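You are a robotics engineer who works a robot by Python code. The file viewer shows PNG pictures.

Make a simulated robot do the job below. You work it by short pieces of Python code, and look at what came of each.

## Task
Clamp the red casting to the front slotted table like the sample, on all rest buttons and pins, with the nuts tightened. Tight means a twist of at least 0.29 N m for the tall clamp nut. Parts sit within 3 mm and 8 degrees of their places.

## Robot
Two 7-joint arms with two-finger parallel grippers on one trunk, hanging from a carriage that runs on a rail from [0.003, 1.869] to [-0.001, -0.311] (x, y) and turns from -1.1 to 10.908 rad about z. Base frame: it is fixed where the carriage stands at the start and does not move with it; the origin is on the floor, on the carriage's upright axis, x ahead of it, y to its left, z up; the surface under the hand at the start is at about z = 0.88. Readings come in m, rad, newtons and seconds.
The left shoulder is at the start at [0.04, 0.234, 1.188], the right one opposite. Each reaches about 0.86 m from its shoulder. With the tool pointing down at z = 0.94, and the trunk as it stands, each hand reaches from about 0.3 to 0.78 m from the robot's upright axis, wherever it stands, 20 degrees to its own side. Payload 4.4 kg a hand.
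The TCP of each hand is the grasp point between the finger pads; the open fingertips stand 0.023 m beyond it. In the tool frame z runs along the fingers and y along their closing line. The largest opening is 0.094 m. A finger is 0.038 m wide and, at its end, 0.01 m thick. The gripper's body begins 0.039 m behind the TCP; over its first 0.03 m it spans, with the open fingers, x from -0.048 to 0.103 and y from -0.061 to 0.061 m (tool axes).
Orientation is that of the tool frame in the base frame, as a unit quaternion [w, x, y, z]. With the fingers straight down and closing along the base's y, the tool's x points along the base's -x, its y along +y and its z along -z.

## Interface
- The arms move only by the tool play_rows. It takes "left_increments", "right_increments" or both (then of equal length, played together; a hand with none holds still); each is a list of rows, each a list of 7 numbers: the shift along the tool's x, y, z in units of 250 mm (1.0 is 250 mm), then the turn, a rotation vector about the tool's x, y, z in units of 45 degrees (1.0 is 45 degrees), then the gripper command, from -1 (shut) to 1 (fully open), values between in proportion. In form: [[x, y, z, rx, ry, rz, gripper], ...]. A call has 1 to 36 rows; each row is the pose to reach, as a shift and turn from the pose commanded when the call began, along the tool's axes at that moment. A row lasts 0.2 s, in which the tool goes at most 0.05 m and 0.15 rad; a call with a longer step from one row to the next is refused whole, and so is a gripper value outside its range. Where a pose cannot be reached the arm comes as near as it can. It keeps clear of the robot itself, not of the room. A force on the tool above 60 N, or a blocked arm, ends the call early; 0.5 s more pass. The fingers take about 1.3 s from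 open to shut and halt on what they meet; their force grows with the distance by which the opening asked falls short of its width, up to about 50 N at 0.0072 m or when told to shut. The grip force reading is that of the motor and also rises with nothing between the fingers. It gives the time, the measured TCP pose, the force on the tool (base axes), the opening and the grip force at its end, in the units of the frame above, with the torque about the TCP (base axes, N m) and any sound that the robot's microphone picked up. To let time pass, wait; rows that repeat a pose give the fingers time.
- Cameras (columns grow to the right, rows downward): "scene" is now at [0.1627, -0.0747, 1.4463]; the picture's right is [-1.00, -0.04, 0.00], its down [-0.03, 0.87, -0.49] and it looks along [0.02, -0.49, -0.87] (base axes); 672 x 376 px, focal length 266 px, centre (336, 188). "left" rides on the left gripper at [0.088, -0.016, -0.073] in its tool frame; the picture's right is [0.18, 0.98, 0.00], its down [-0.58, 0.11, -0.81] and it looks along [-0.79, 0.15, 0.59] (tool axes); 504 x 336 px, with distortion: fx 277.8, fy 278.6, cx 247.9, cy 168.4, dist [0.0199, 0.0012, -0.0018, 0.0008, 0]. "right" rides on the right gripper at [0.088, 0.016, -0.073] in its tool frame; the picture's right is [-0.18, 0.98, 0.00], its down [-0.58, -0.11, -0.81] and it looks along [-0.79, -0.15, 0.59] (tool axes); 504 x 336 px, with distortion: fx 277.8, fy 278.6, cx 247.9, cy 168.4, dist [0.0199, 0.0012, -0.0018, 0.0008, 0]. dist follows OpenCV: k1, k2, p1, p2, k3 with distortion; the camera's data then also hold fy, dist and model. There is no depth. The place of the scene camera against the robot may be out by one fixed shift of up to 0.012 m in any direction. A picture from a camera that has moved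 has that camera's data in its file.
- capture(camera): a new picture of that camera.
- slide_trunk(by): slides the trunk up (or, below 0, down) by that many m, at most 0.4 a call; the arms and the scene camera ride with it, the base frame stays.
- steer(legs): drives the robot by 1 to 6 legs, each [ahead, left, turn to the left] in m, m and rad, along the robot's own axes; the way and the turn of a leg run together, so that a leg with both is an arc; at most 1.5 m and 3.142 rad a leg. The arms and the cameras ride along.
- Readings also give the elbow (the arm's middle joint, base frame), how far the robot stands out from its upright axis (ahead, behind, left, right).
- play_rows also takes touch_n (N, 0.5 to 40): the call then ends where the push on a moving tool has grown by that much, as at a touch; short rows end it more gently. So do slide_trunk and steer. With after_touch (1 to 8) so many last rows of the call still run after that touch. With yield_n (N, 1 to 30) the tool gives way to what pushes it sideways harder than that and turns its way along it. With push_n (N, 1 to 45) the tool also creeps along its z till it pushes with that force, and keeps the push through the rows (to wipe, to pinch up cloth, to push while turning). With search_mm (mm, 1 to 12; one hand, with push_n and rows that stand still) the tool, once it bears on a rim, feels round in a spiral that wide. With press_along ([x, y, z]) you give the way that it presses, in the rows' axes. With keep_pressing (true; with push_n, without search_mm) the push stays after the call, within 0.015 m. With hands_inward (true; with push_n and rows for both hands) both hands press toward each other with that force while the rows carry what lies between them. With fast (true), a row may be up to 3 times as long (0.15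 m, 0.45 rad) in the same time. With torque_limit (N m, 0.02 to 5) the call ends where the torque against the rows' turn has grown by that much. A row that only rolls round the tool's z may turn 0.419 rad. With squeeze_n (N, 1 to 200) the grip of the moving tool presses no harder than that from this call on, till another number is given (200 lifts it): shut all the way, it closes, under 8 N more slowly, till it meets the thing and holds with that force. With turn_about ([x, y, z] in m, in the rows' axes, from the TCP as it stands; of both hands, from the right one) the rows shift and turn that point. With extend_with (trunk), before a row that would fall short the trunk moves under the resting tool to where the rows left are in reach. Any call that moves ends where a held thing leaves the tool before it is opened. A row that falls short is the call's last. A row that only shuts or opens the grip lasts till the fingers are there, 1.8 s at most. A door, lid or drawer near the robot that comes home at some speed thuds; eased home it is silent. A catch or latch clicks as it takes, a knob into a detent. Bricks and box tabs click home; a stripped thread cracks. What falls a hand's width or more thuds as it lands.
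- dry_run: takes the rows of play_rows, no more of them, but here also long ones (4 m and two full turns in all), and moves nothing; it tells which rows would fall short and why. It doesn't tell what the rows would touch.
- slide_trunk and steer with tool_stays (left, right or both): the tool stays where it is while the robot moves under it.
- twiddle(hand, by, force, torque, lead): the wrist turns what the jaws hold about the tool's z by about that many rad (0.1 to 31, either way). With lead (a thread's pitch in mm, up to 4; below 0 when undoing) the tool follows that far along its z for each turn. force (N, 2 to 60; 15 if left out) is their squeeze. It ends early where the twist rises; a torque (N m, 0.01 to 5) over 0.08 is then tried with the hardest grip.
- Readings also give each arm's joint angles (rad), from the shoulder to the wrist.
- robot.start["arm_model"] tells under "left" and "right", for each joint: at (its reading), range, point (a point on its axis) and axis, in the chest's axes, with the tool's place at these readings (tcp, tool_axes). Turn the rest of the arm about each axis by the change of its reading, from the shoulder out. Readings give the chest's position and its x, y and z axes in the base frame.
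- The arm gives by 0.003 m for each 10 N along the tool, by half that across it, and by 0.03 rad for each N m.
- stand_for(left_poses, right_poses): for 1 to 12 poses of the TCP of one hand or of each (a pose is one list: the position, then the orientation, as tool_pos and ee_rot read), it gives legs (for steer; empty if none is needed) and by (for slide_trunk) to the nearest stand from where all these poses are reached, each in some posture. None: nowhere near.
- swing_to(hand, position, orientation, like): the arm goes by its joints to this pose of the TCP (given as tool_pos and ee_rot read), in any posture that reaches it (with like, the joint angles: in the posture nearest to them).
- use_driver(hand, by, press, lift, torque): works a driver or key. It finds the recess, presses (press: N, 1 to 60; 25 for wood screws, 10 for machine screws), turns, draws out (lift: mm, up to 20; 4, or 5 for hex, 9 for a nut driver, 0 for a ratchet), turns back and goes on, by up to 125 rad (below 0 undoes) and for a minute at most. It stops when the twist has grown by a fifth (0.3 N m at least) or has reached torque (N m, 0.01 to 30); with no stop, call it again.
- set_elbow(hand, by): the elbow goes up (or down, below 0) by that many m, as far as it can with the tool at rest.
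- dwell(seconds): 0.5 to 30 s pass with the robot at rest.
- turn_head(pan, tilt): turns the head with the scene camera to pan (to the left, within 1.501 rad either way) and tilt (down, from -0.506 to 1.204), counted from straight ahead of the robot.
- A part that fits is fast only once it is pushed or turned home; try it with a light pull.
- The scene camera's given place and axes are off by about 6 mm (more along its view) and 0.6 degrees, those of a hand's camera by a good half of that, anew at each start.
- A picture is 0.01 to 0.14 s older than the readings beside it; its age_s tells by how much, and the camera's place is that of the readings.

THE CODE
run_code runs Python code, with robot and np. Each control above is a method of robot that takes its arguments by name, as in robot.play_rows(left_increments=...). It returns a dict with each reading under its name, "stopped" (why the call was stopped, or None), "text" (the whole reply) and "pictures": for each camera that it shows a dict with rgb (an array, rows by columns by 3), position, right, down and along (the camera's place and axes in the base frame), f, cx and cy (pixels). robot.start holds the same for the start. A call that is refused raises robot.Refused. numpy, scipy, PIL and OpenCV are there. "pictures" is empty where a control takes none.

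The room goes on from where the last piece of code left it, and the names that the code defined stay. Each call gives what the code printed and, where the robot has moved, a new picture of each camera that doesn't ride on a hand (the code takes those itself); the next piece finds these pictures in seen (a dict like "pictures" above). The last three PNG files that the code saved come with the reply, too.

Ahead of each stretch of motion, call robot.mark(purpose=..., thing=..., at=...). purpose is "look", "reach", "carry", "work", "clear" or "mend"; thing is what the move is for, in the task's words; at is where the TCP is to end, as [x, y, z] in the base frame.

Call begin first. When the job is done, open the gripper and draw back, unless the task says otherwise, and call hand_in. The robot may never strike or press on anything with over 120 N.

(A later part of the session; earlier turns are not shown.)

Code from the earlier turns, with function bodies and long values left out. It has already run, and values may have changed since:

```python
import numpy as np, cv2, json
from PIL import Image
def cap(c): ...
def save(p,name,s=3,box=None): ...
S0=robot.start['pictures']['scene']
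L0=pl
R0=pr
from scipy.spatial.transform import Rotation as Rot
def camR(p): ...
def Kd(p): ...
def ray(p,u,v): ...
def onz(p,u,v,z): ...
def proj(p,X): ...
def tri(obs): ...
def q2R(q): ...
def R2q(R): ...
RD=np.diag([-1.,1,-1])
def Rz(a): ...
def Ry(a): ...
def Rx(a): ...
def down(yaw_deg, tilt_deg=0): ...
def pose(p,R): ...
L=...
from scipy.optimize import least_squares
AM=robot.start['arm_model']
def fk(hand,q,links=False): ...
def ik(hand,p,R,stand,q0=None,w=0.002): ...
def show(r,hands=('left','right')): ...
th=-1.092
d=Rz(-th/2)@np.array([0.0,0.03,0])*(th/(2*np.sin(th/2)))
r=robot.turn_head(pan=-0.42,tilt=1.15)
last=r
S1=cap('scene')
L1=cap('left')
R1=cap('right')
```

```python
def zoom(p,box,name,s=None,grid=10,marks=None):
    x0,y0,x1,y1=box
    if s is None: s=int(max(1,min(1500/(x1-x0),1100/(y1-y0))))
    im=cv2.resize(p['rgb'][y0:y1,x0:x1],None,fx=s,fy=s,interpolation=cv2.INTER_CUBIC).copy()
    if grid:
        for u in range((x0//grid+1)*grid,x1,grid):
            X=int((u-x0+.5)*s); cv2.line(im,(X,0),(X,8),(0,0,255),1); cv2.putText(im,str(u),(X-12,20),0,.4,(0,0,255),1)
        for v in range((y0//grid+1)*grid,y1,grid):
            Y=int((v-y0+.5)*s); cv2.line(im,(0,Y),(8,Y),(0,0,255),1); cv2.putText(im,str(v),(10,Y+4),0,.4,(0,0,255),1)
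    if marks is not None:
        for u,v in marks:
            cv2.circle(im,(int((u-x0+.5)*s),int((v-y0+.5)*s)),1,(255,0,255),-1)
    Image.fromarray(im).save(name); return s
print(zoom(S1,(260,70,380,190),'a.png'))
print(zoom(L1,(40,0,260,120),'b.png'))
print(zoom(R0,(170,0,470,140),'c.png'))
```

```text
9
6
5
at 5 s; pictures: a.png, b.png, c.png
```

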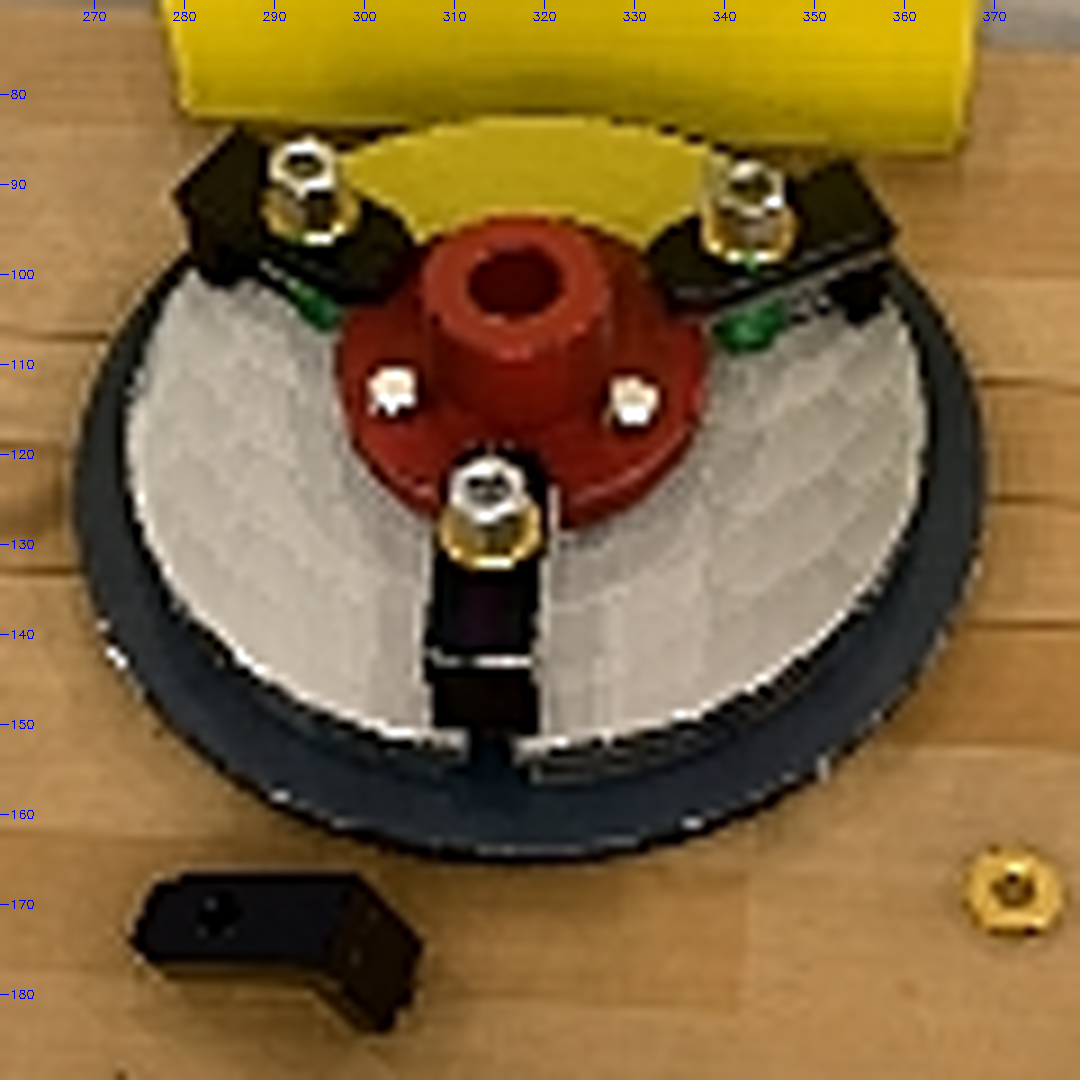

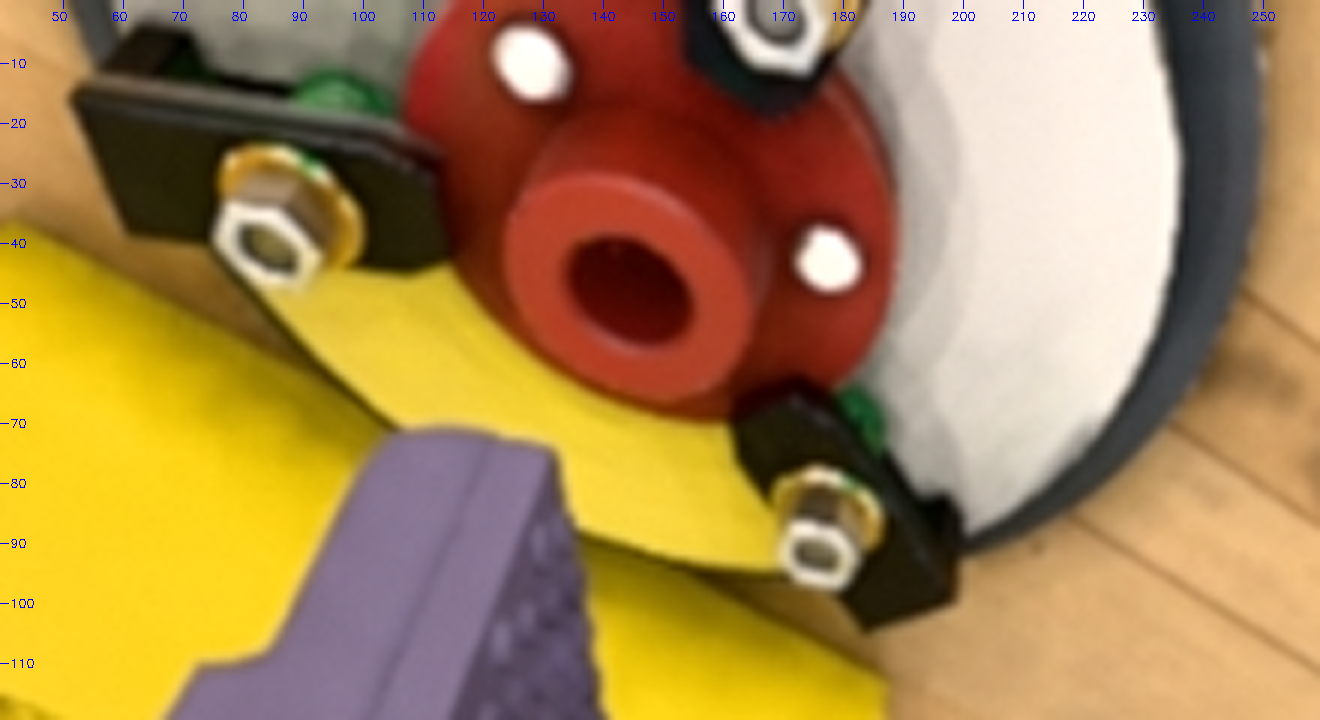

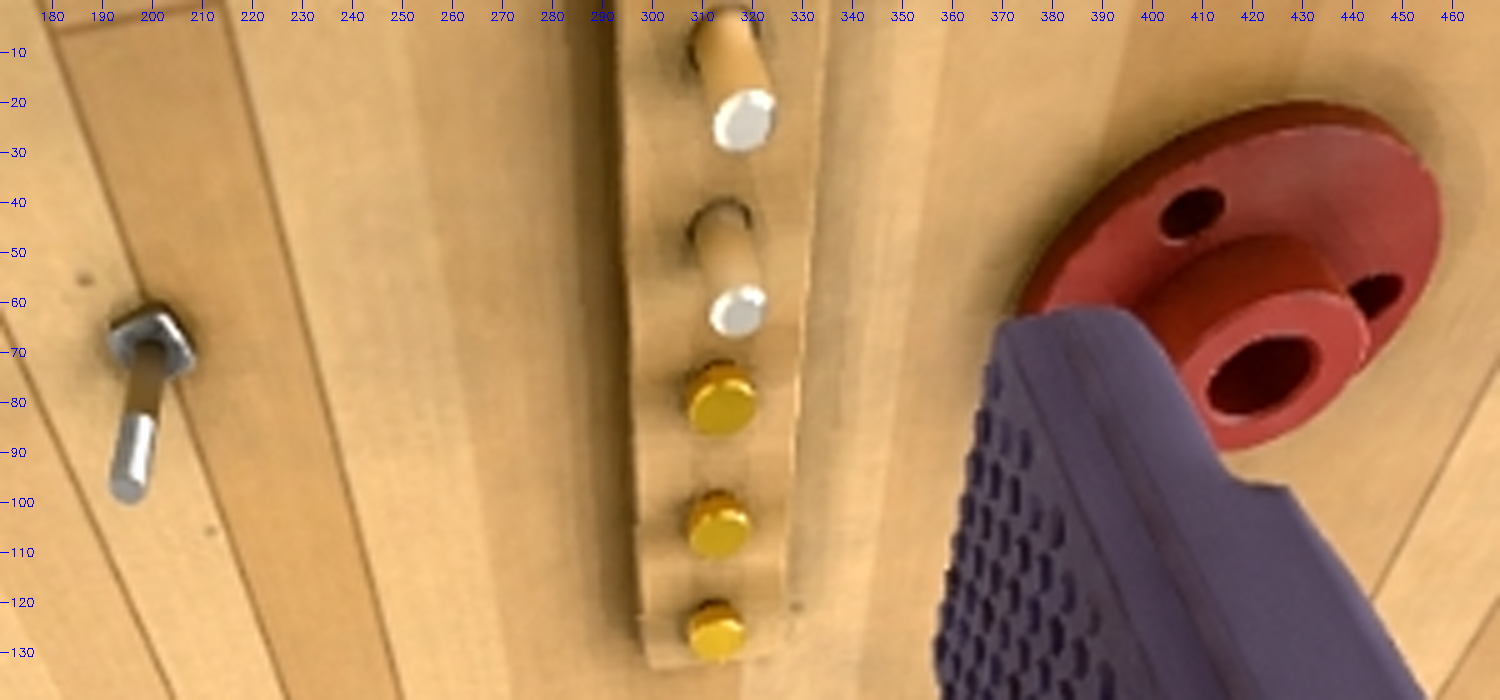

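```python
print(zoom(S1,(100,140,380,330),'a.png'))
print(zoom(S0,(150,140,410,305),'b.png'))
print(zoom(L1,(290,0,504,160),'c.png'))
```

```text
5
5
6
at 5 s; pictures: a.png, b.png, c.png
```

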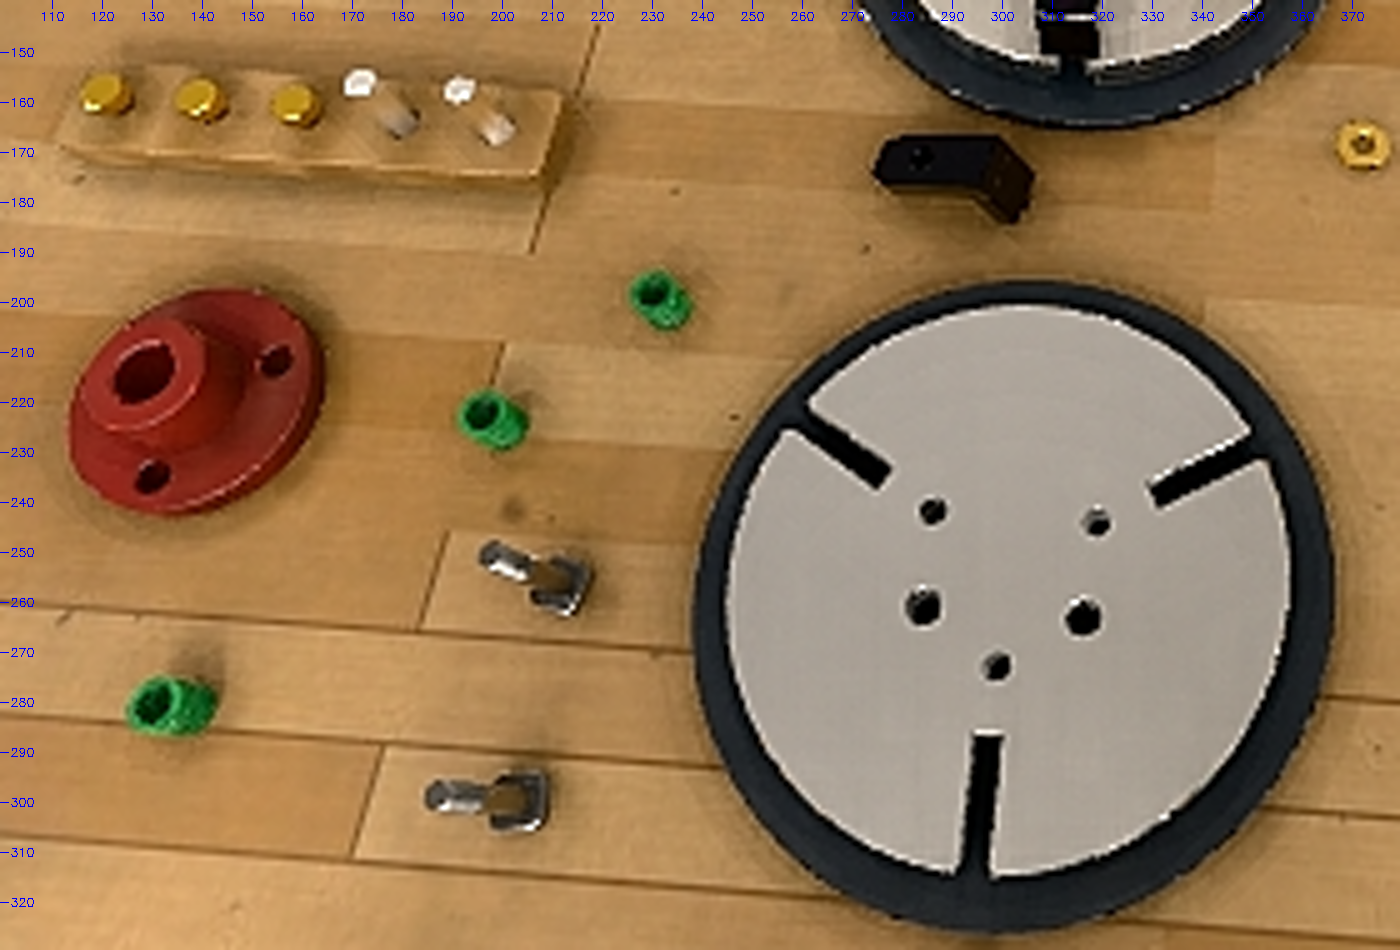

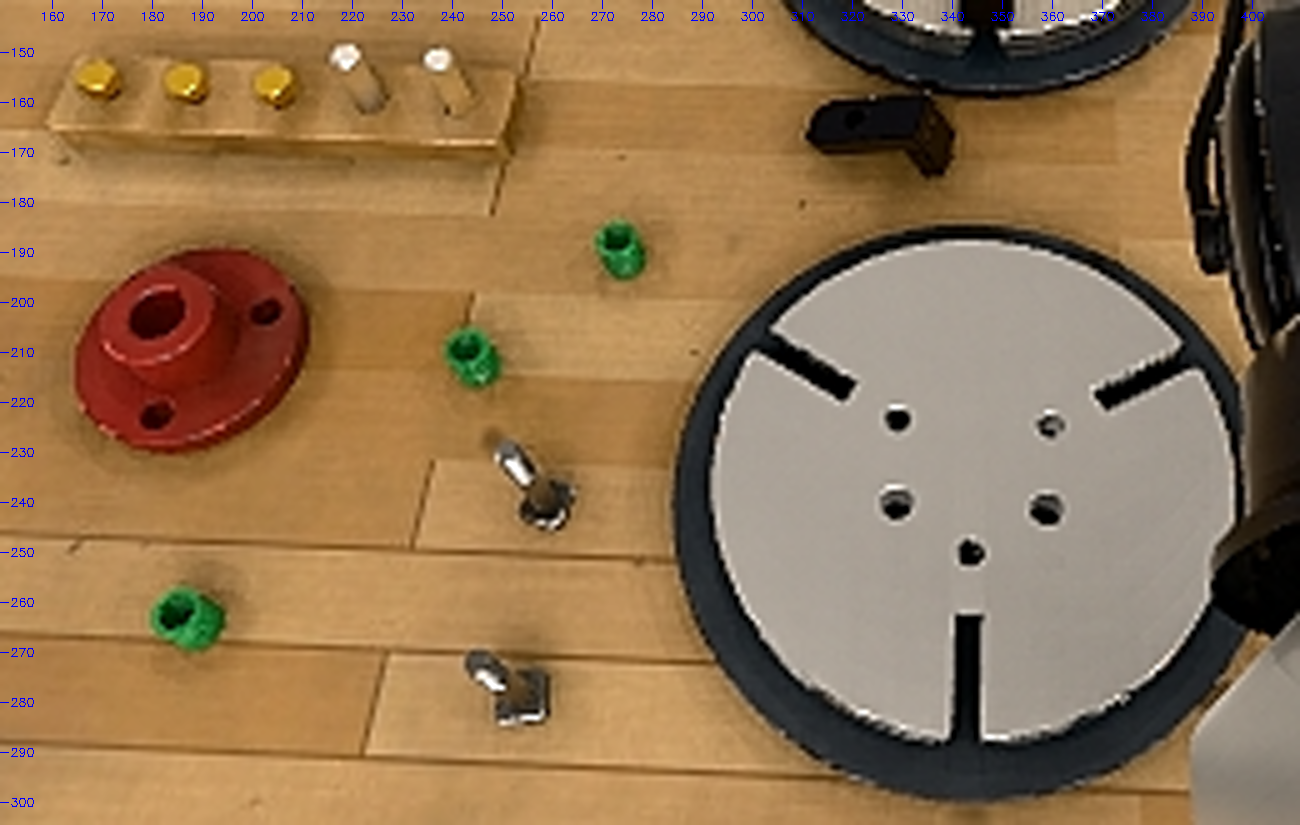

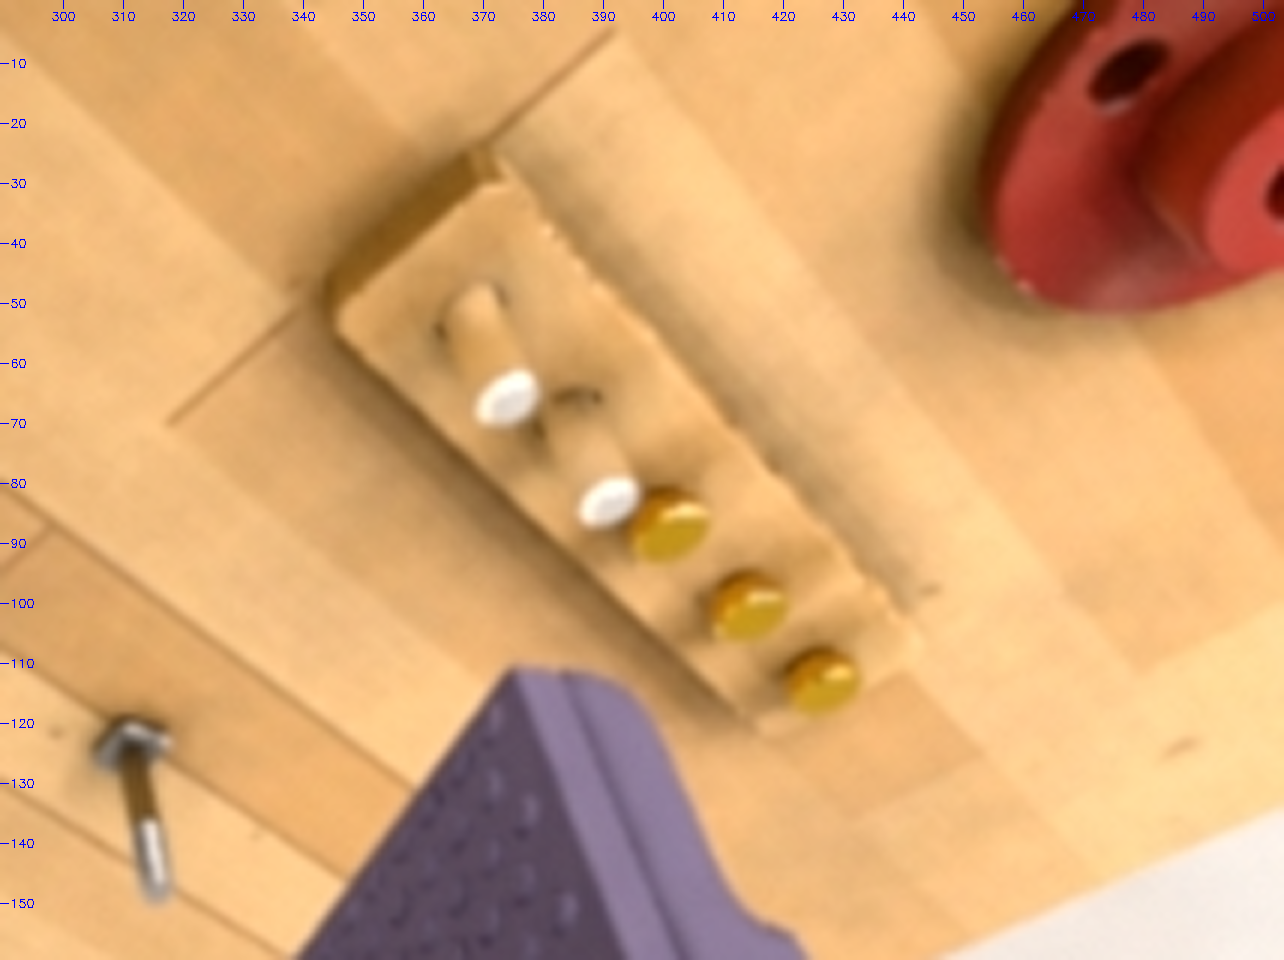

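```python
PICS={}; OBS=[]; ZPRI={}
def addpic(name,cam,p): PICS[name]=(cam,p)
def addobs(name,origin,s,d,sig=0.4):
    global OBS
    for k,(X,Y) in d.items():
        OBS=[o for o in OBS if not(o[0]==name and o[1]==k)]
        OBS.append((name,k,origin[0]+X/s-.5,origin[1]+Y/s-.5,sig))
addpic('S0','scene',S0);addpic('S1','scene',S1);addpic('L1','left',L1);addpic('R0','right',R0)
addobs('S1',(100,140),5,dict(b1=(103,93),b2=(197,98),b3=(293,103),p1=(360,83),p2=(459,91),hL=(933,510),hR=(1097,521),pL=(923,607),pR=(1083,616),hN=(997,665),bore=(144,372),cA=(276,361),cB=(152,477),j1=(533,253),j2=(502,343),j3=(445,532),j4=(422,632),j5=(383,748),j6=(353,860),sN=(987,735),sL=(884,478),sR=(1152,495)))
addobs('S0',(150,140),5,dict(b1=(96,75),b2=(184,79),b3=(274,83),p1=(346,57),p2=(437,60),hL=(897,418),hR=(1050,425),pL=(896,503),pR=(1046,508),hN=(970,552),bore=(157,312),cA=(266,312),cB=(157,415),j1=(492,215),j2=(472,293),j3=(433,461),j4=(415,549),j5=(385,654),j6=(365,755),sN=(968,615),sL=(850,391),sR=(1099,401)))
addobs('L1',(290,0),6,dict(p2=(507,398),p1=(609,502),b3=(672,532),b2=(750,612),b1=(824,686),j1=(615,31),cA=(1128,77),tb3=(157,890)))
addobs('R0',(170,0),5,dict(p2=(744,121),p1=(738,311),b3=(722,405),b2=(719,530),b1=(717,636),cA=(1192,213),bore=(1264,376),tb3=(128,490)))
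addobs('S1',(260,70),9,dict(snL=(304,167),snR=(750,191),snN=(489,488),spL=(392,389),spR=(633,400),sbore=(512,284)))
addobs('L1',(40,0),6,dict(snR=(268,244),snL=(820,553),spR=(532,64),spL=(828,260),sbore=(629,291),snN=(778,22)))
addobs('S0',(0,0),3,dict(tb3=(681,304),cfar=(437,232),snL=(980,275),snR=(1114,278),snN=(1043,361),spL=(1008,339),spR=(1081,340),sbore=(1045,304),cfarR=(1683,262)),0.6)
addobs('S1',(0,0),3,dict(tb3=(553,293),cfarR=(1682,254)),0.6)
addobs('R0',(0,0),3,dict(cfar=(527,588)),0.7); addobs('L1',(0,0),3,dict(cfar=(1032,618)),0.8)
addpic('R1','right',R1); addobs('R1',(0,0),3,dict(cfarR=(214,290)),0.8)
GROUPS={'bench':['j1','j2','j3','j4','j5','j6','cfar','cfarR'],'plate':['hL','hR','hN','pL','pR','sN','sL','sR'],'btn':['b1','b2','b3']}
CAL={c:np.zeros(6) for c in ('scene','left','right')}; PT={}; PERR={}
def corr(p,c,e=None):
    # picture with the mounting correction c (camera axes) and reading error e (base axes)
    R=camR(p); pos=np.array(p['position'])+R@c[:3]; R=R@Rot.from_rotvec(c[3:]).as_matrix()
    if e is not None: pos=pos+e[:3]; R=Rot.from_rotvec(e[3:]).as_matrix()@R
    q=dict(p); q['position']=pos; q['right'],q['down'],q['along']=R.T; return q
def C(name):
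    cam,p=PICS[name]; return corr(p,CAL[cam],PERR.get(name))
EXTRA=[]
def BA(verbose=True,psig=0.0007,rsig=0.0015):
    from collections import Counter
    cnt=Counter(o[1] for o in OBS); ing={k for g in GROUPS.values() for k in g}
    names=[k for k in cnt if cnt[k]>=2 or k in ing or k in ZPRI]; pics=sorted({o[0] for o in OBS}); cams=list(CAL)
    for k in names:
        if k not in PT:
            oo=[(C(o[0]),o[2],o[3]) for o in OBS if o[1]==k]
            PT[k]=tri(oo)[0] if len(oo)>1 else onz(*oo[0],ZPRI.get(k,(0.9,))[0])
    x0=np.r_[np.concatenate([CAL[c] for c in cams]),np.concatenate([PERR.get(p,np.zeros(6)) for p in pics]),np.concatenate([PT[k] for k in names])]
    byp={p:[o for o in OBS if o[0]==p and o[1] in names] for p in pics}
    def un(x):
        return ({c:x[6*i:6*i+6] for i,c in enumerate(cams)},{p:x[18+6*i:24+6*i] for i,p in enumerate(pics)},{k:x[18+6*len(pics)+3*i:21+6*len(pics)+3*i] for i,k in enumerate(names)})
    def f(x,det=False):
        c,e,P=un(x); res=[]; D={}
        for p in pics:
            if byp[p]:
                cam,pp=PICS[p]; uv=proj(corr(pp,c[cam],e[p]),[P[o[1]] for o in byp[p]])
                d=uv-np.array([o[2:4] for o in byp[p]]); res.append((d/np.array([o[4] for o in byp[p]])[:,None]).ravel())
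                D[p]={o[1]:np.round(dd,1).tolist() for o,dd in zip(byp[p],d) if np.abs(dd).max()>2*o[4]}
            res.append(e[p]/np.r_[[psig]*3,[rsig]*3])
        res+= [c['scene']/np.r_[[.007]*3,[.008]*3],c['left']/np.r_[[.0025]*3,[.005]*3],c['right']/np.r_[[.0025]*3,[.005]*3]]
        for g in GROUPS.values():
            z=np.array([P[k][2] for k in g if k in P]); res.append((z-z.mean())/0.0002)
        for k,(z,s) in ZPRI.items():
            if k in P: res.append([(P[k][2]-z)/s])
        for fn in EXTRA: res.append(np.ravel(fn(c,P)))
        return D if det else np.concatenate(res)
    s=least_squares(f,x0,loss='soft_l1',f_scale=2,x_scale=0.001)
    c,e,P=un(s.x); CAL.update(c); PERR.update(e); PT.update(P)
    if verbose:
        print('cost',s.cost,'n',len(s.fun)-len(x0)); print({k:v for k,v in f(s.x,True).items() if v})
        for k in c: print(k,c[k][:3]*1000,np.degrees(c[k][3:]))
    return s
s=BA()
for k,v in PT.items(): print(k,v)
```

```text
cost 13.823583901185817 n 98
{}
scene [ 2.5064  1.4658 -3.1689] [ 0.373  -0.1271 -0.0749]
left [ 0.7081 -1.2802  1.5695] [-0.1413 -0.0276  0.1503]
right [-0.993   1.1078 -0.6196] [-0.0661  0.1887  0.0718]
b1 [ 0.5912 -0.4563  0.9159]
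b2 [ 0.5466 -0.456   0.9159]
b3 [ 0.502  -0.4555  0.9159]
p1 [ 0.4572 -0.4555  0.9397]
p2 [ 0.413  -0.4551  0.9388]
hL [ 0.1843 -0.2902  0.9153]
hR [ 0.1187 -0.2899  0.9153]
pL [ 0.1827 -0.2525  0.9153]
pR [ 0.1206 -0.253   0.9153]
hN [ 0.1515 -0.233   0.9153]
bore [ 0.5094 -0.3219  0.9288]
cA [ 0.4786 -0.3382  0.9006]
cB [ 0.5127 -0.2857  0.8995]
j1 [ 0.3898 -0.4011  0.888 ]
j2 [ 0.3907 -0.3573  0.888 ]
j3 [ 0.3908 -0.2734  0.888 ]
j4 [ 0.3888 -0.2333  0.888 ]
j5 [ 0.3908 -0.1892  0.888 ]
j6 [ 0.3895 -0.1497  0.888 ]
sN [ 0.1519 -0.2077  0.9153]
sL [ 0.2056 -0.3019  0.9153]
sR [ 0.0976 -0.3018  0.9153]
tb3 [ 0.4705 -0.6102  0.9532]
snL [ 0.2097 -0.6438  0.965 ]
snR [ 0.0914 -0.6425  0.9662]
snN [ 0.1516 -0.5436  0.964 ]
spL [ 0.1824 -0.5929  0.9399]
spR [ 0.1192 -0.5914  0.9422]
sbore [ 0.1504 -0.6084  0.9651]
cfar [ 0.7995 -0.7805  0.888 ]
cfarR [-0.5058 -0.7811  0.888 ]
at 5 s; pictures: none, as the robot has not moved
```

```python
def tool_of(r,h): return np.array(r[h+'_tool_pos']),q2R(r[h+'_ee_rot'])
rr=robot.capture(camera='left'); print(rr['text']); 
for h in ('left','right'):
    out=[]
    for i in range(4):
        rr=robot.capture(camera=h); p=rr['pictures'][h]
        if h+'_tool_pos' in rr: tp,tR=tool_of(rr,h)
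        else: tp,tR=tool_of(last,h)
        out.append(np.r_[tp,tR.T@(p['position']-tp)])
    print(np.array(out)); print(tR.T@camR(p))
    pts=[tp+tR@np.array([x,y,z]) for x in (-.019,.019) for y in (-.047,.047) for z in (.023,0.01,0,-.01,-.023)]
    zoom(p,(60,40,460,260),h+'.png',marks=proj(p,pts),grid=20)
```

```text
taken
[[ 0.1857 -0.453   1.2108  0.0879 -0.0158 -0.0744]
 [ 0.1857 -0.453   1.2108  0.0879 -0.0158 -0.0744]
 [ 0.1857 -0.453   1.2108  0.0879 -0.0158 -0.0744]
 [ 0.1857 -0.453   1.2108  0.0879 -0.0158 -0.0744]]
[[ 0.1842 -0.5812 -0.7926]
 [ 0.9829  0.1101  0.1478]
 [ 0.0014 -0.8063  0.5915]]
[[-0.2996 -0.5109  1.162   0.0879  0.0161 -0.0729]
 [-0.2996 -0.5109  1.162   0.0879  0.0161 -0.0729]
 [-0.2996 -0.5109  1.162   0.0879  0.0161 -0.0729]
 [-0.2996 -0.5109  1.162   0.0879  0.0161 -0.0729]]
[[-0.1857 -0.5823 -0.7915]
 [ 0.9826 -0.1094 -0.1501]
 [ 0.0008 -0.8056  0.5925]]
at 5 s; pictures: left.png, right.png
```

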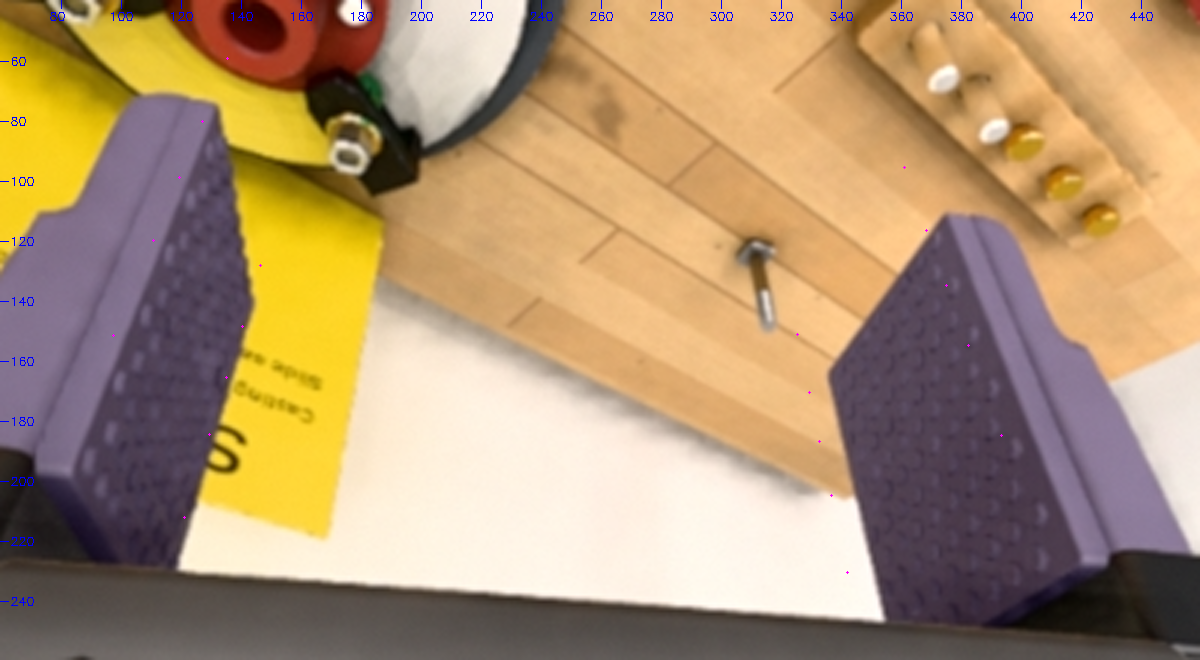

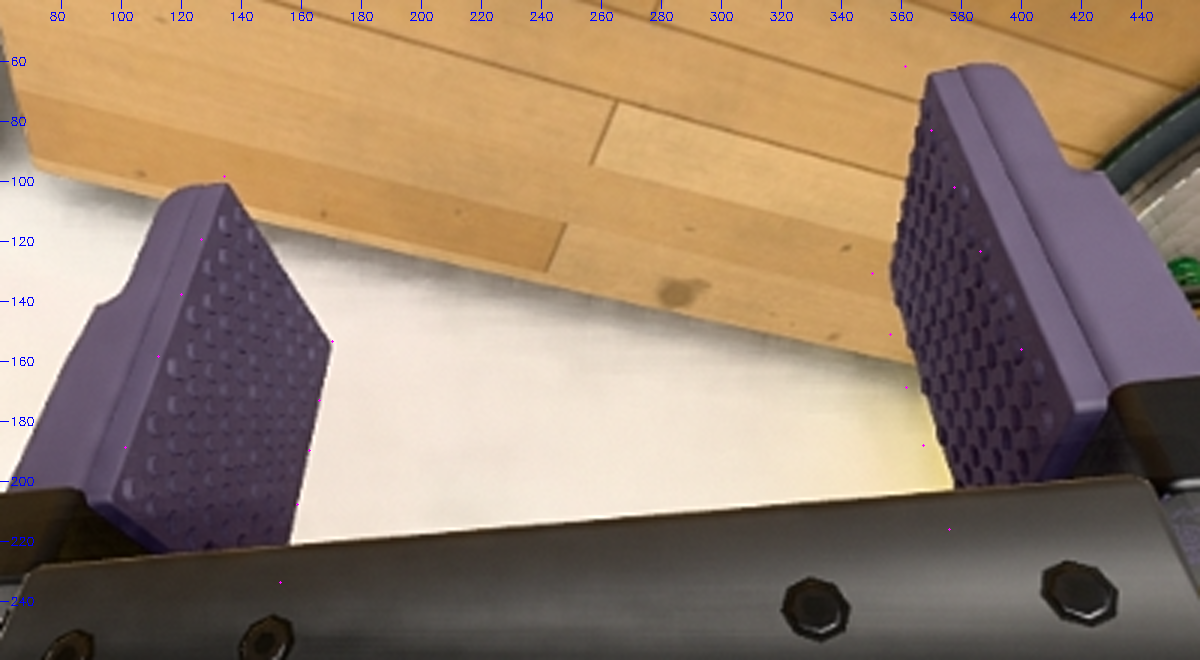

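```python
from scipy.spatial.transform import Slerp
def ortho(M):
    U,_,Vt=np.linalg.svd(np.array(M,float)); return U@Vt
MOUNT={'left':(np.array([.0879,-.016,-.073]),ortho([[.1845,-.5819,-.7920],[.9828,.1096,.1488],[.0005,-.8059,.5920]])),
       'right':(np.array([.0879,.016,-.073]),ortho([[-.1845,-.5819,-.7920],[.9828,-.1096,-.1488],[-.0005,-.8059,.5920]]))}
def toolpic(h,p=None,c=None):
    q=dict(L0 if p is None else p); q['position']=MOUNT[h][0]; q['right'],q['down'],q['along']=MOUNT[h][1].T
    return corr(q,CAL[h] if c is None else c)
def tool_from_pic(h,p):
    R=camR(p)@MOUNT[h][1].T; return np.array(p['position'])-R@MOUNT[h][0],R
zoom(L1,(70,60,170,210),'a.png');zoom(L1,(320,100,440,240),'b.png')
a=np.array(Image.open('a.png'));b=np.array(Image.open('b.png'));print(a.shape,b.shape)
zoom(R1,(80,85,190,225),'c.png');zoom(R1,(340,50,440,200),'d.png')
def hcat(names,out):
    ims=[np.array(Image.open(n)) for n in names]; H=max(i.shape[0] for i in ims)
    Image.fromarray(np.concatenate([np.pad(i,((0,H-i.shape[0]),(0,0),(0,0))) for i in ims],1)).save(out)
    print([i.shape for i in ims])
hcat(['a.png','b.png'],'e.png');hcat(['c.png','d.png'],'f.png')
import os
for n in 'abcd': os.remove(n+'.png')

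CMD={h:tool_of(last,h) for h in ('left','right')}; GRIP={'left':1.0,'right':1.0}
for h in CMD: CMD[h]=(CMD[h][0],down(np.degrees(-1.086)))
def gv(gap): return float(np.clip(-1+2*gap/0.094,-1,1))
def plan(hand,keys,acc=0.5,start=None):
    """keys: dicts p,R,g,v(speed on the way to it),r(corner radius at it). Returns list of (p,R,g), one per 0.2 s."""
    p0,R0_=CMD[hand] if start is None else start
    P=[np.array(p0)];Rs=[R0_];G=[GRIP[hand]];V=[];RR=[0]
    for k in keys:
        P.append(np.array(k.get('p',P[-1]),float));Rs.append(k.get('R',Rs[-1]));G.append(k.get('g',G[-1]));V.append(k.get('v',0.22));RR.append(k.get('r',0.03))
    n=len(P)-1; Ls=[np.linalg.norm(P[i+1]-P[i]) for i in range(n)]
    rv=[Rot.from_matrix(Rs[i+1]@Rs[i].T).as_rotvec() for i in range(n)]
    for i,k in enumerate(keys):
        if 'spin' in k: rv[i]=np.array([0,0,np.radians(k['spin'])])
    N=200; T=np.concatenate([i+np.arange(N)/N for i in range(n)]+[[n]])
    def lin(t):
        i=min(int(t),n-1); return P[i]+(P[i+1]-P[i])*(t-i)
    pos=np.array([lin(t) for t in T])
    for j in range(1,n):
        r=RR[j]
        if r<=0 or Ls[j-1]<1e-5 or Ls[j]<1e-5: continue
        a=min(r/Ls[j-1],.5 if j>1 else .9); b=min(r/Ls[j],.5 if j<n-1 else .9)
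        m=(T>j-a)&(T<j+b); t=T[m]; u=np.where(t<j,.5*(t-j+a)/a,.5+.5*(t-j)/b)[:,None]
        pos[m]=(1-u)**2*lin(j-a)+2*u*(1-u)*P[j]+u**2*lin(j+b)
    seg=np.minimum(T[:-1].astype(int),n-1)
    dp=np.linalg.norm(np.diff(pos,axis=0),axis=1); da=np.array([np.linalg.norm(rv[i])/N for i in seg])
    ds=np.maximum(np.maximum(dp,da*0.33),1e-7); vm=np.array([V[i] for i in seg]); 
    vm=np.minimum(vm*ds/np.maximum(dp,1e-9),0.23)
    v=np.r_[0,np.minimum(vm[:-1],vm[1:]),0]
    for i in range(1,len(v)): v[i]=min(v[i],np.sqrt(v[i-1]**2+2*acc*ds[i-1]))
    for i in range(len(v)-2,-1,-1): v[i]=min(v[i],np.sqrt(v[i+1]**2+2*acc*ds[i]))
    tt=np.r_[0,np.cumsum(2*ds/(v[:-1]+v[1:]+1e-9))]; M=max(1,int(np.ceil(tt[-1]/0.2))); out=[]
    for t in np.arange(1,M+1)/M*tt[-1]:
        s=np.interp(t,tt,T); i=min(int(s),n-1); u=s-i
        p=np.array([np.interp(t,tt,pos[:,k]) for k in range(3)])
        out.append((p,Rot.from_rotvec(rv[i]*u).as_matrix()@Rs[i],G[i]+(G[i+1]-G[i])*u))
    out[-1]=(P[-1],Rs[-1],G[-1]); return out
def rows_of(hand,poses):
    p0,R0_=CMD[hand]; rows=[]; prev=np.zeros(3)
    for p,R,g in poses:
        rv=Rot.from_matrix(R0_.T@R).as_rotvec(); a=np.linalg.norm(rv)
        if a>1e-6:
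            alt=rv*(a-2*np.pi)/a
            if np.linalg.norm(alt-prev)<np.linalg.norm(rv-prev): rv=alt
        prev=rv
        rows.append([float(x) for x in np.r_[R0_.T@(p-p0)/.25,rv/(np.pi/4),np.clip(g,-1,1)]])
    return rows
def dry(hand,poses):
    if len(poses)>36: poses=[poses[i] for i in np.linspace(0,len(poses)-1,36).astype(int)]
    r=robot.dry_run(**{hand+'_increments':rows_of(hand,poses)}); print('dry',len(poses),r['text']); return r
LOG=[]
def report(r,hand):
    p,R=tool_of(r,hand); pc,Rc=CMD[hand]
    print(hand,'t',r['time'],'stop:',r['stopped'],'| pos',p,'meas-cmd mm',np.round((p-pc)*1e3,1),'rot mrad',np.round(Rot.from_matrix(R@Rc.T).as_rotvec()*1e3,1),'| F',r[hand+'_contact_force'],'T',r[hand+'_wrist_torque'],'gap',r[hand+'_finger_gap'],'grip',r[hand+'_grip_force'])
    for k in r:
        if k not in robot.start: print('  +',k,r[k])
def play(hand,poses,quiet=False,**kw):
    global last
    for i in range(0,len(poses),36):
        ch=poses[i:i+36]
        r=robot.play_rows(**{hand+'_increments':rows_of(hand,ch)},**kw); last=r
        CMD[hand]=(np.array(ch[-1][0]),ch[-1][1]); GRIP[hand]=ch[-1][2]
        LOG.append((hand,CMD[hand],r))
        if not quiet: report(r,hand)
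        if r['stopped'] or 'push_n' in kw or 'yield_n' in kw:
            CMD[hand]=(tool_of(r,hand)[0],ch[-1][1])
            if r['stopped']: break
    return r
Y0=-62.2
tgt=np.r_[PT['b3'][:2],0.972]
ps=plan('left',[dict(p=tgt+[0,0,.06],R=down(Y0),g=gv(.034),r=.06),dict(p=tgt,v=.12)])
dry('left',ps)
for t in ([.591,-.456,.93],[.1515,-.233,.94],[.119,-.29,.94]):
    dry('left',plan('left',[dict(p=t,R=down(Y0))]))
```

```text
(1050, 700, 3) (980, 840, 3)
[(1050, 700, 3), (980, 840, 3)]
[(980, 770, 3), (1050, 700, 3)]
dry 13 every row is in reach
dry 14 every row is in reach
dry 11 every row is in reach
dry 10 every row is in reach
at 5 s; pictures: scene, e.png, f.png
```

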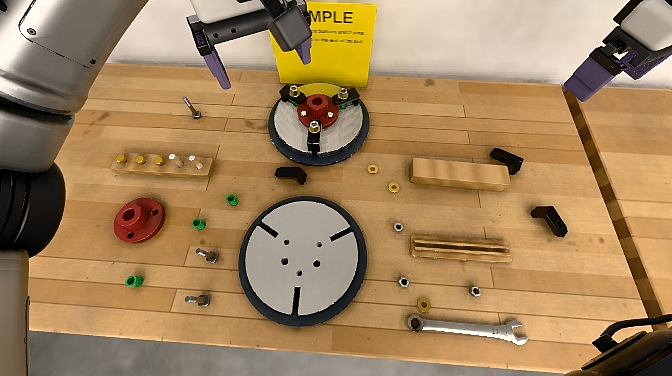

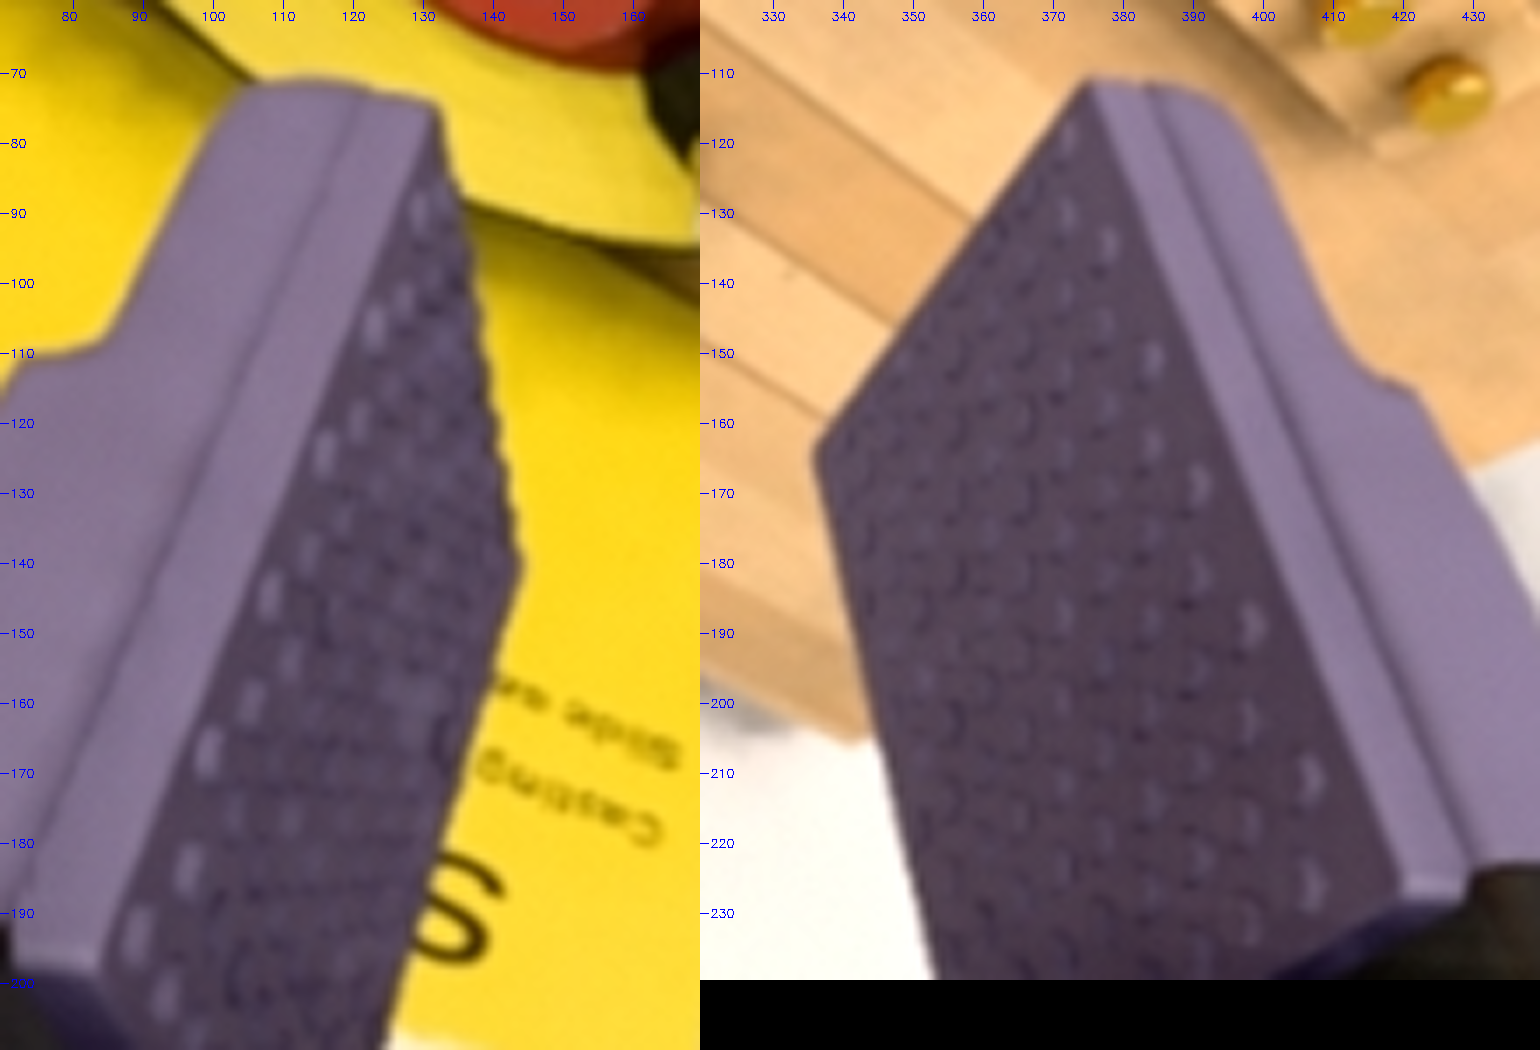

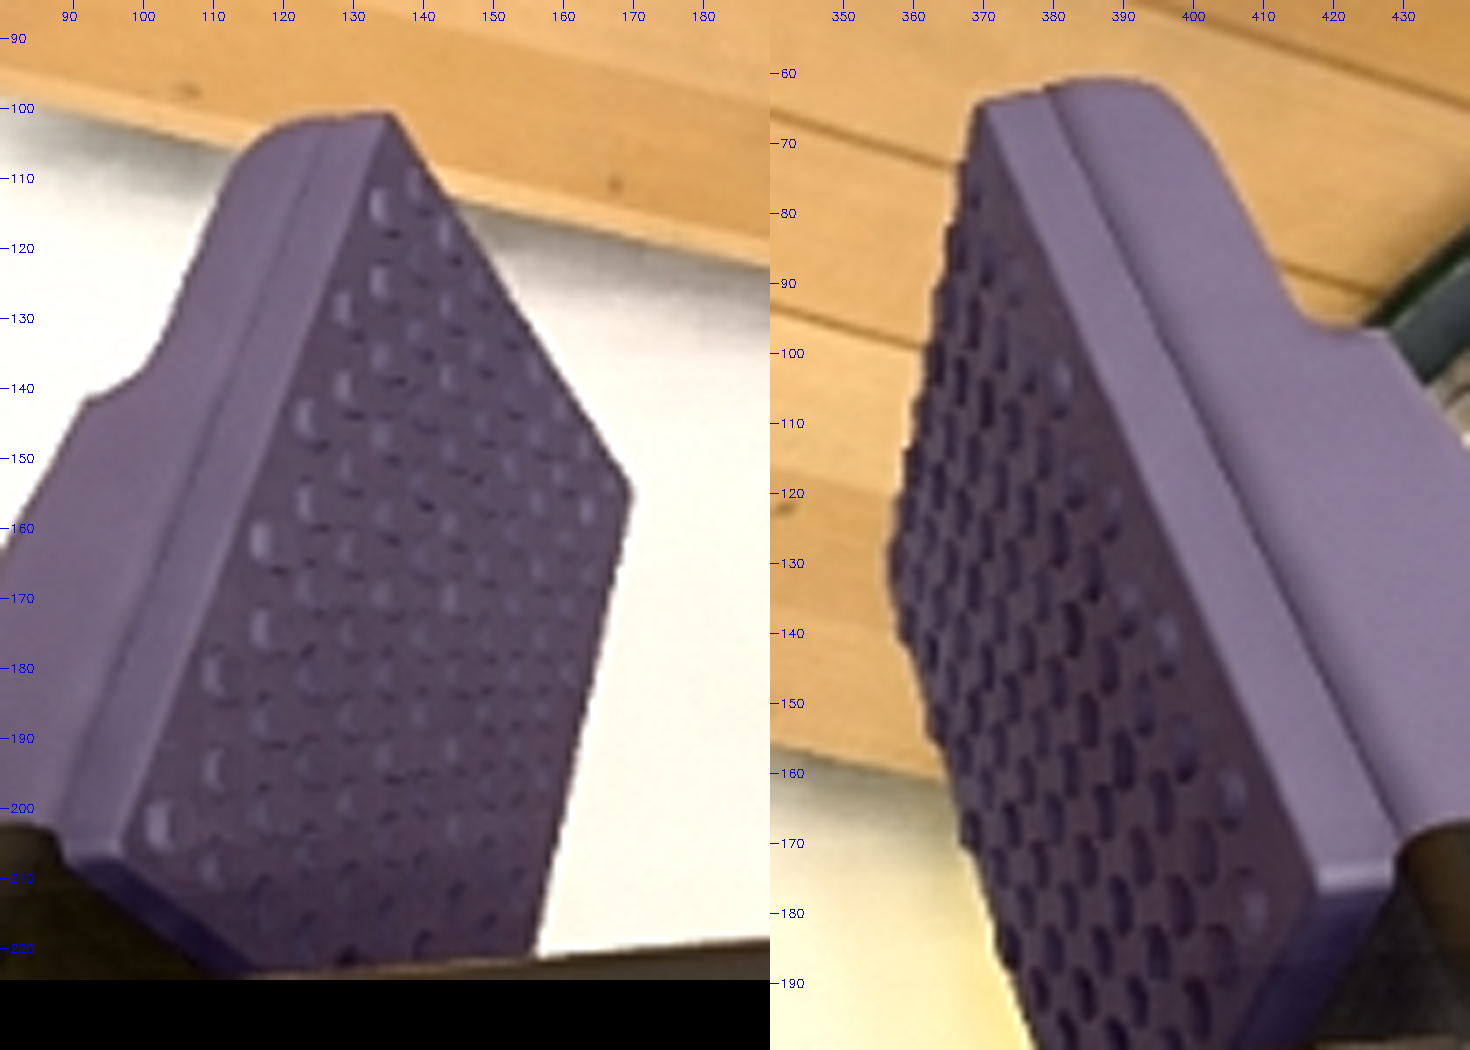

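```python
FOBS={'left':[((1,-1,0),132.1,74.2,.0941),((-1,-1,0),144.2,140.5,.0941),((1,-1,1),83.6,198.4,.0941),((1,1,0),374.9,110.8,.0941),((-1,1,0),335.5,164.6,.0941),((1,1,1),419.8,227.6,.0941)],
      'right':[((1,-1,0),134.9,100.5,.0939),((-1,-1,0),170.1,154.6,.0939),((1,-1,1),96.6,207.6,.0939),((1,1,0),369.2,64.2,.0939),((-1,1,0),356.4,132.1,.0939),((1,1,1),417.6,176.4,.0939)]}
PARAMS={'fing':np.array([.019,.0005,.023]),'fing2':np.array([-.03,0,0])}
PT.update(PARAMS)
def fres(c,P,det=False):
    w,dy,zt=P['fing']; z2=P['fing2'][0]; res=[]
    for h in FOBS:
        X=[[o[0][0]*w,o[0][1]*(o[3]/2+dy),z2 if o[0][2] else zt] for o in FOBS[h]]
        d=proj(toolpic(h,c=c[h]),X)-np.array([o[1:3] for o in FOBS[h]]); res.append(d.ravel()/0.6)
        if det: print(h,np.round(d,1).tolist())
    res.append([(w-.019)/.0005,(dy-.0005)/.0007,(zt-.023)/.0005,P['fing2'][1]/.001,P['fing2'][2]/.001]); return np.concatenate(res)
EXTRA[:]=[fres]
import inspect
def BA(verbose=True,psig=0.0008,rsig=0.0018):
    from collections import Counter
    cnt=Counter(o[1] for o in OBS); ing={k for g in GROUPS.values() for k in g}
    names=[k for k in cnt if cnt[k]>=2 or k in ing or k in ZPRI]; pics=sorted({o[0] for o in OBS}); cams=list(CAL)
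    for k in names:
        if k not in PT:
            oo=[(C(o[0]),o[2],o[3]) for o in OBS if o[1]==k]
            PT[k]=tri(oo)[0] if len(oo)>1 else onz(*oo[0],ZPRI.get(k,(0.9,))[0])
    names+=list(PARAMS)
    x0=np.r_[np.concatenate([CAL[c] for c in cams]),np.concatenate([PERR.get(p,np.zeros(6)) for p in pics]),np.concatenate([PT[k] for k in names])]
    byp={p:[o for o in OBS if o[0]==p and o[1] in names] for p in pics}
    pre={p:(np.array(PICS[p][1]['position']),camR(PICS[p][1]),Kd(PICS[p][1]),np.array([o[2:4] for o in byp[p]]),np.array([o[4] for o in byp[p]])[:,None]) for p in pics if byp[p]}
    def un(x):
        return ({c:x[6*i:6*i+6] for i,c in enumerate(cams)},{p:x[18+6*i:24+6*i] for i,p in enumerate(pics)},{k:x[18+6*len(pics)+3*i:21+6*len(pics)+3*i] for i,k in enumerate(names)})
    rod=lambda v:cv2.Rodrigues(np.array(v,float))[0]
    def f(x,det=False):
        c,e,P=un(x); res=[]; D={}; Rc={k:rod(c[k][3:]) for k in c}
        for p in pics:
            if byp[p]:
                cam=PICS[p][0]; pos,R,(K,dist),uv0,sg=pre[p]
                Xc=(np.array([P[o[1]] for o in byp[p]])-(pos+R@c[cam][:3]+e[p][:3]))@(rod(e[p][3:])@R@Rc[cam])
                a=Xc[:,0]/Xc[:,2]; b=Xc[:,1]/Xc[:,2]; r2=a*a+b*b; k=1+dist[0]*r2+dist[1]*r2*r2
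                uv=np.stack([K[0,0]*(a*k+2*dist[2]*a*b+dist[3]*(r2+2*a*a))+K[0,2],K[1,1]*(b*k+dist[2]*(r2+2*b*b)+2*dist[3]*a*b)+K[1,2]],1)
                d=uv-uv0; res.append((d/sg).ravel())
                if det: D[p]={o[1]:np.round(dd,1).tolist() for o,dd in zip(byp[p],d) if np.abs(dd).max()>2*o[4]}
            res.append(e[p]/np.r_[[psig]*3,[rsig]*3])
        res+= [c['scene']/np.r_[[.007]*3,[.008]*3],c['left']/np.r_[[.003]*3,[.007]*3],c['right']/np.r_[[.003]*3,[.007]*3]]
        for g in GROUPS.values():
            z=np.array([P[k][2] for k in g if k in P])
            if len(z): res.append((z-z.mean())/0.0002)
        for k,(z,s) in ZPRI.items():
            if k in P: res.append([(P[k][2]-z)/s])
        for fn in EXTRA: res.append(np.ravel(fn(c,P)))
        return D if det else np.concatenate(res)
    s=least_squares(f,x0,loss='soft_l1',f_scale=2,x_scale=0.001,max_nfev=25,ftol=1e-5)
    c,e,P=un(s.x); CAL.update(c); PERR.update(e); PT.update(P)
    if verbose:
        print('cost',round(s.cost,1),'n',len(s.fun)-len(x0)); print({k:v for k,v in f(s.x,True).items() if v})
        for k in c: print(k,c[k][:3]*1000,np.degrees(c[k][3:]))
    return s
BA(); fres(CAL,PT,True)
for k in ('fing','fing2','b1','b2','b3','p1','p2','hL','hR','hN','j1'): print(k,PT[k])
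```

```text
cost 20.9 n 121
{'L1': {'cfar': [-1.9, -0.4]}}
scene [4.9368 4.1448 0.6218] [ 0.5151 -0.1642 -0.1155]
left [-2.4174 -6.7876  3.8043] [-0.3858  0.0285  0.0326]
right [-1.7206 -0.6226 -0.3998] [ 0.0647  0.1065 -0.1567]
left [[0.3, -0.1], [-0.1, 0.8], [-0.1, -0.0], [-0.2, 0.2], [-0.1, -0.7], [0.1, -0.2]]
right [[0.2, 0.2], [0.0, 0.1], [-0.1, -0.2], [-0.2, -0.0], [-0.2, -0.2], [0.2, 0.2]]
fing [0.0188 0.0016 0.0228]
fing2 [-0.0293  0.      0.    ]
b1 [ 0.5907 -0.4576  0.9108]
b2 [ 0.546  -0.4573  0.9108]
b3 [ 0.5012 -0.4569  0.9108]
p1 [ 0.4563 -0.4568  0.9346]
p2 [ 0.4119 -0.4565  0.9337]
hL [ 0.1823 -0.2912  0.9104]
hR [ 0.1166 -0.2909  0.9104]
hN [ 0.1494 -0.2339  0.9104]
j1 [ 0.3886 -0.4026  0.8824]
at 5 s; pictures: none, as the robot has not moved
```

```python
robot.mark(purpose='reach',thing='rest button',at=[0.501,-0.457,0.927])
tgt=np.r_[PT['b3'][:2],0.965]
r=play('left',plan('left',[dict(p=tgt+[0,0,.06],R=down(Y0),g=gv(.032),r=.06),dict(p=tgt,v=.12)]))
print(r['pictures'].keys())
L2=cap('left'); addpic('L2','left',L2)
print(tool_from_pic('left',L2)[0])
zoom(L2,(130,0,430,220),'a.png',marks=proj(C('L2'),[PT[k] for k in ('b1','b2','b3','p1','p2','tb3')]))
```

```text
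left t 8.0 stop: None | pos [ 0.5014 -0.4555  0.9662] meas-cmd mm [0.2 1.4 1.2] rot mrad [-3.4  2.1 -5.5] | F [0.4, 0.7, 0.4] T [-0.01, -0.01, -0.01] gap 0.0324 grip 0.0
  + left joints allow a turn about the tool's z of [3.491, -2.269]
dict_keys([])
[ 0.5007 -0.4557  0.9654]
at 8 s; pictures: scene, a.png
```

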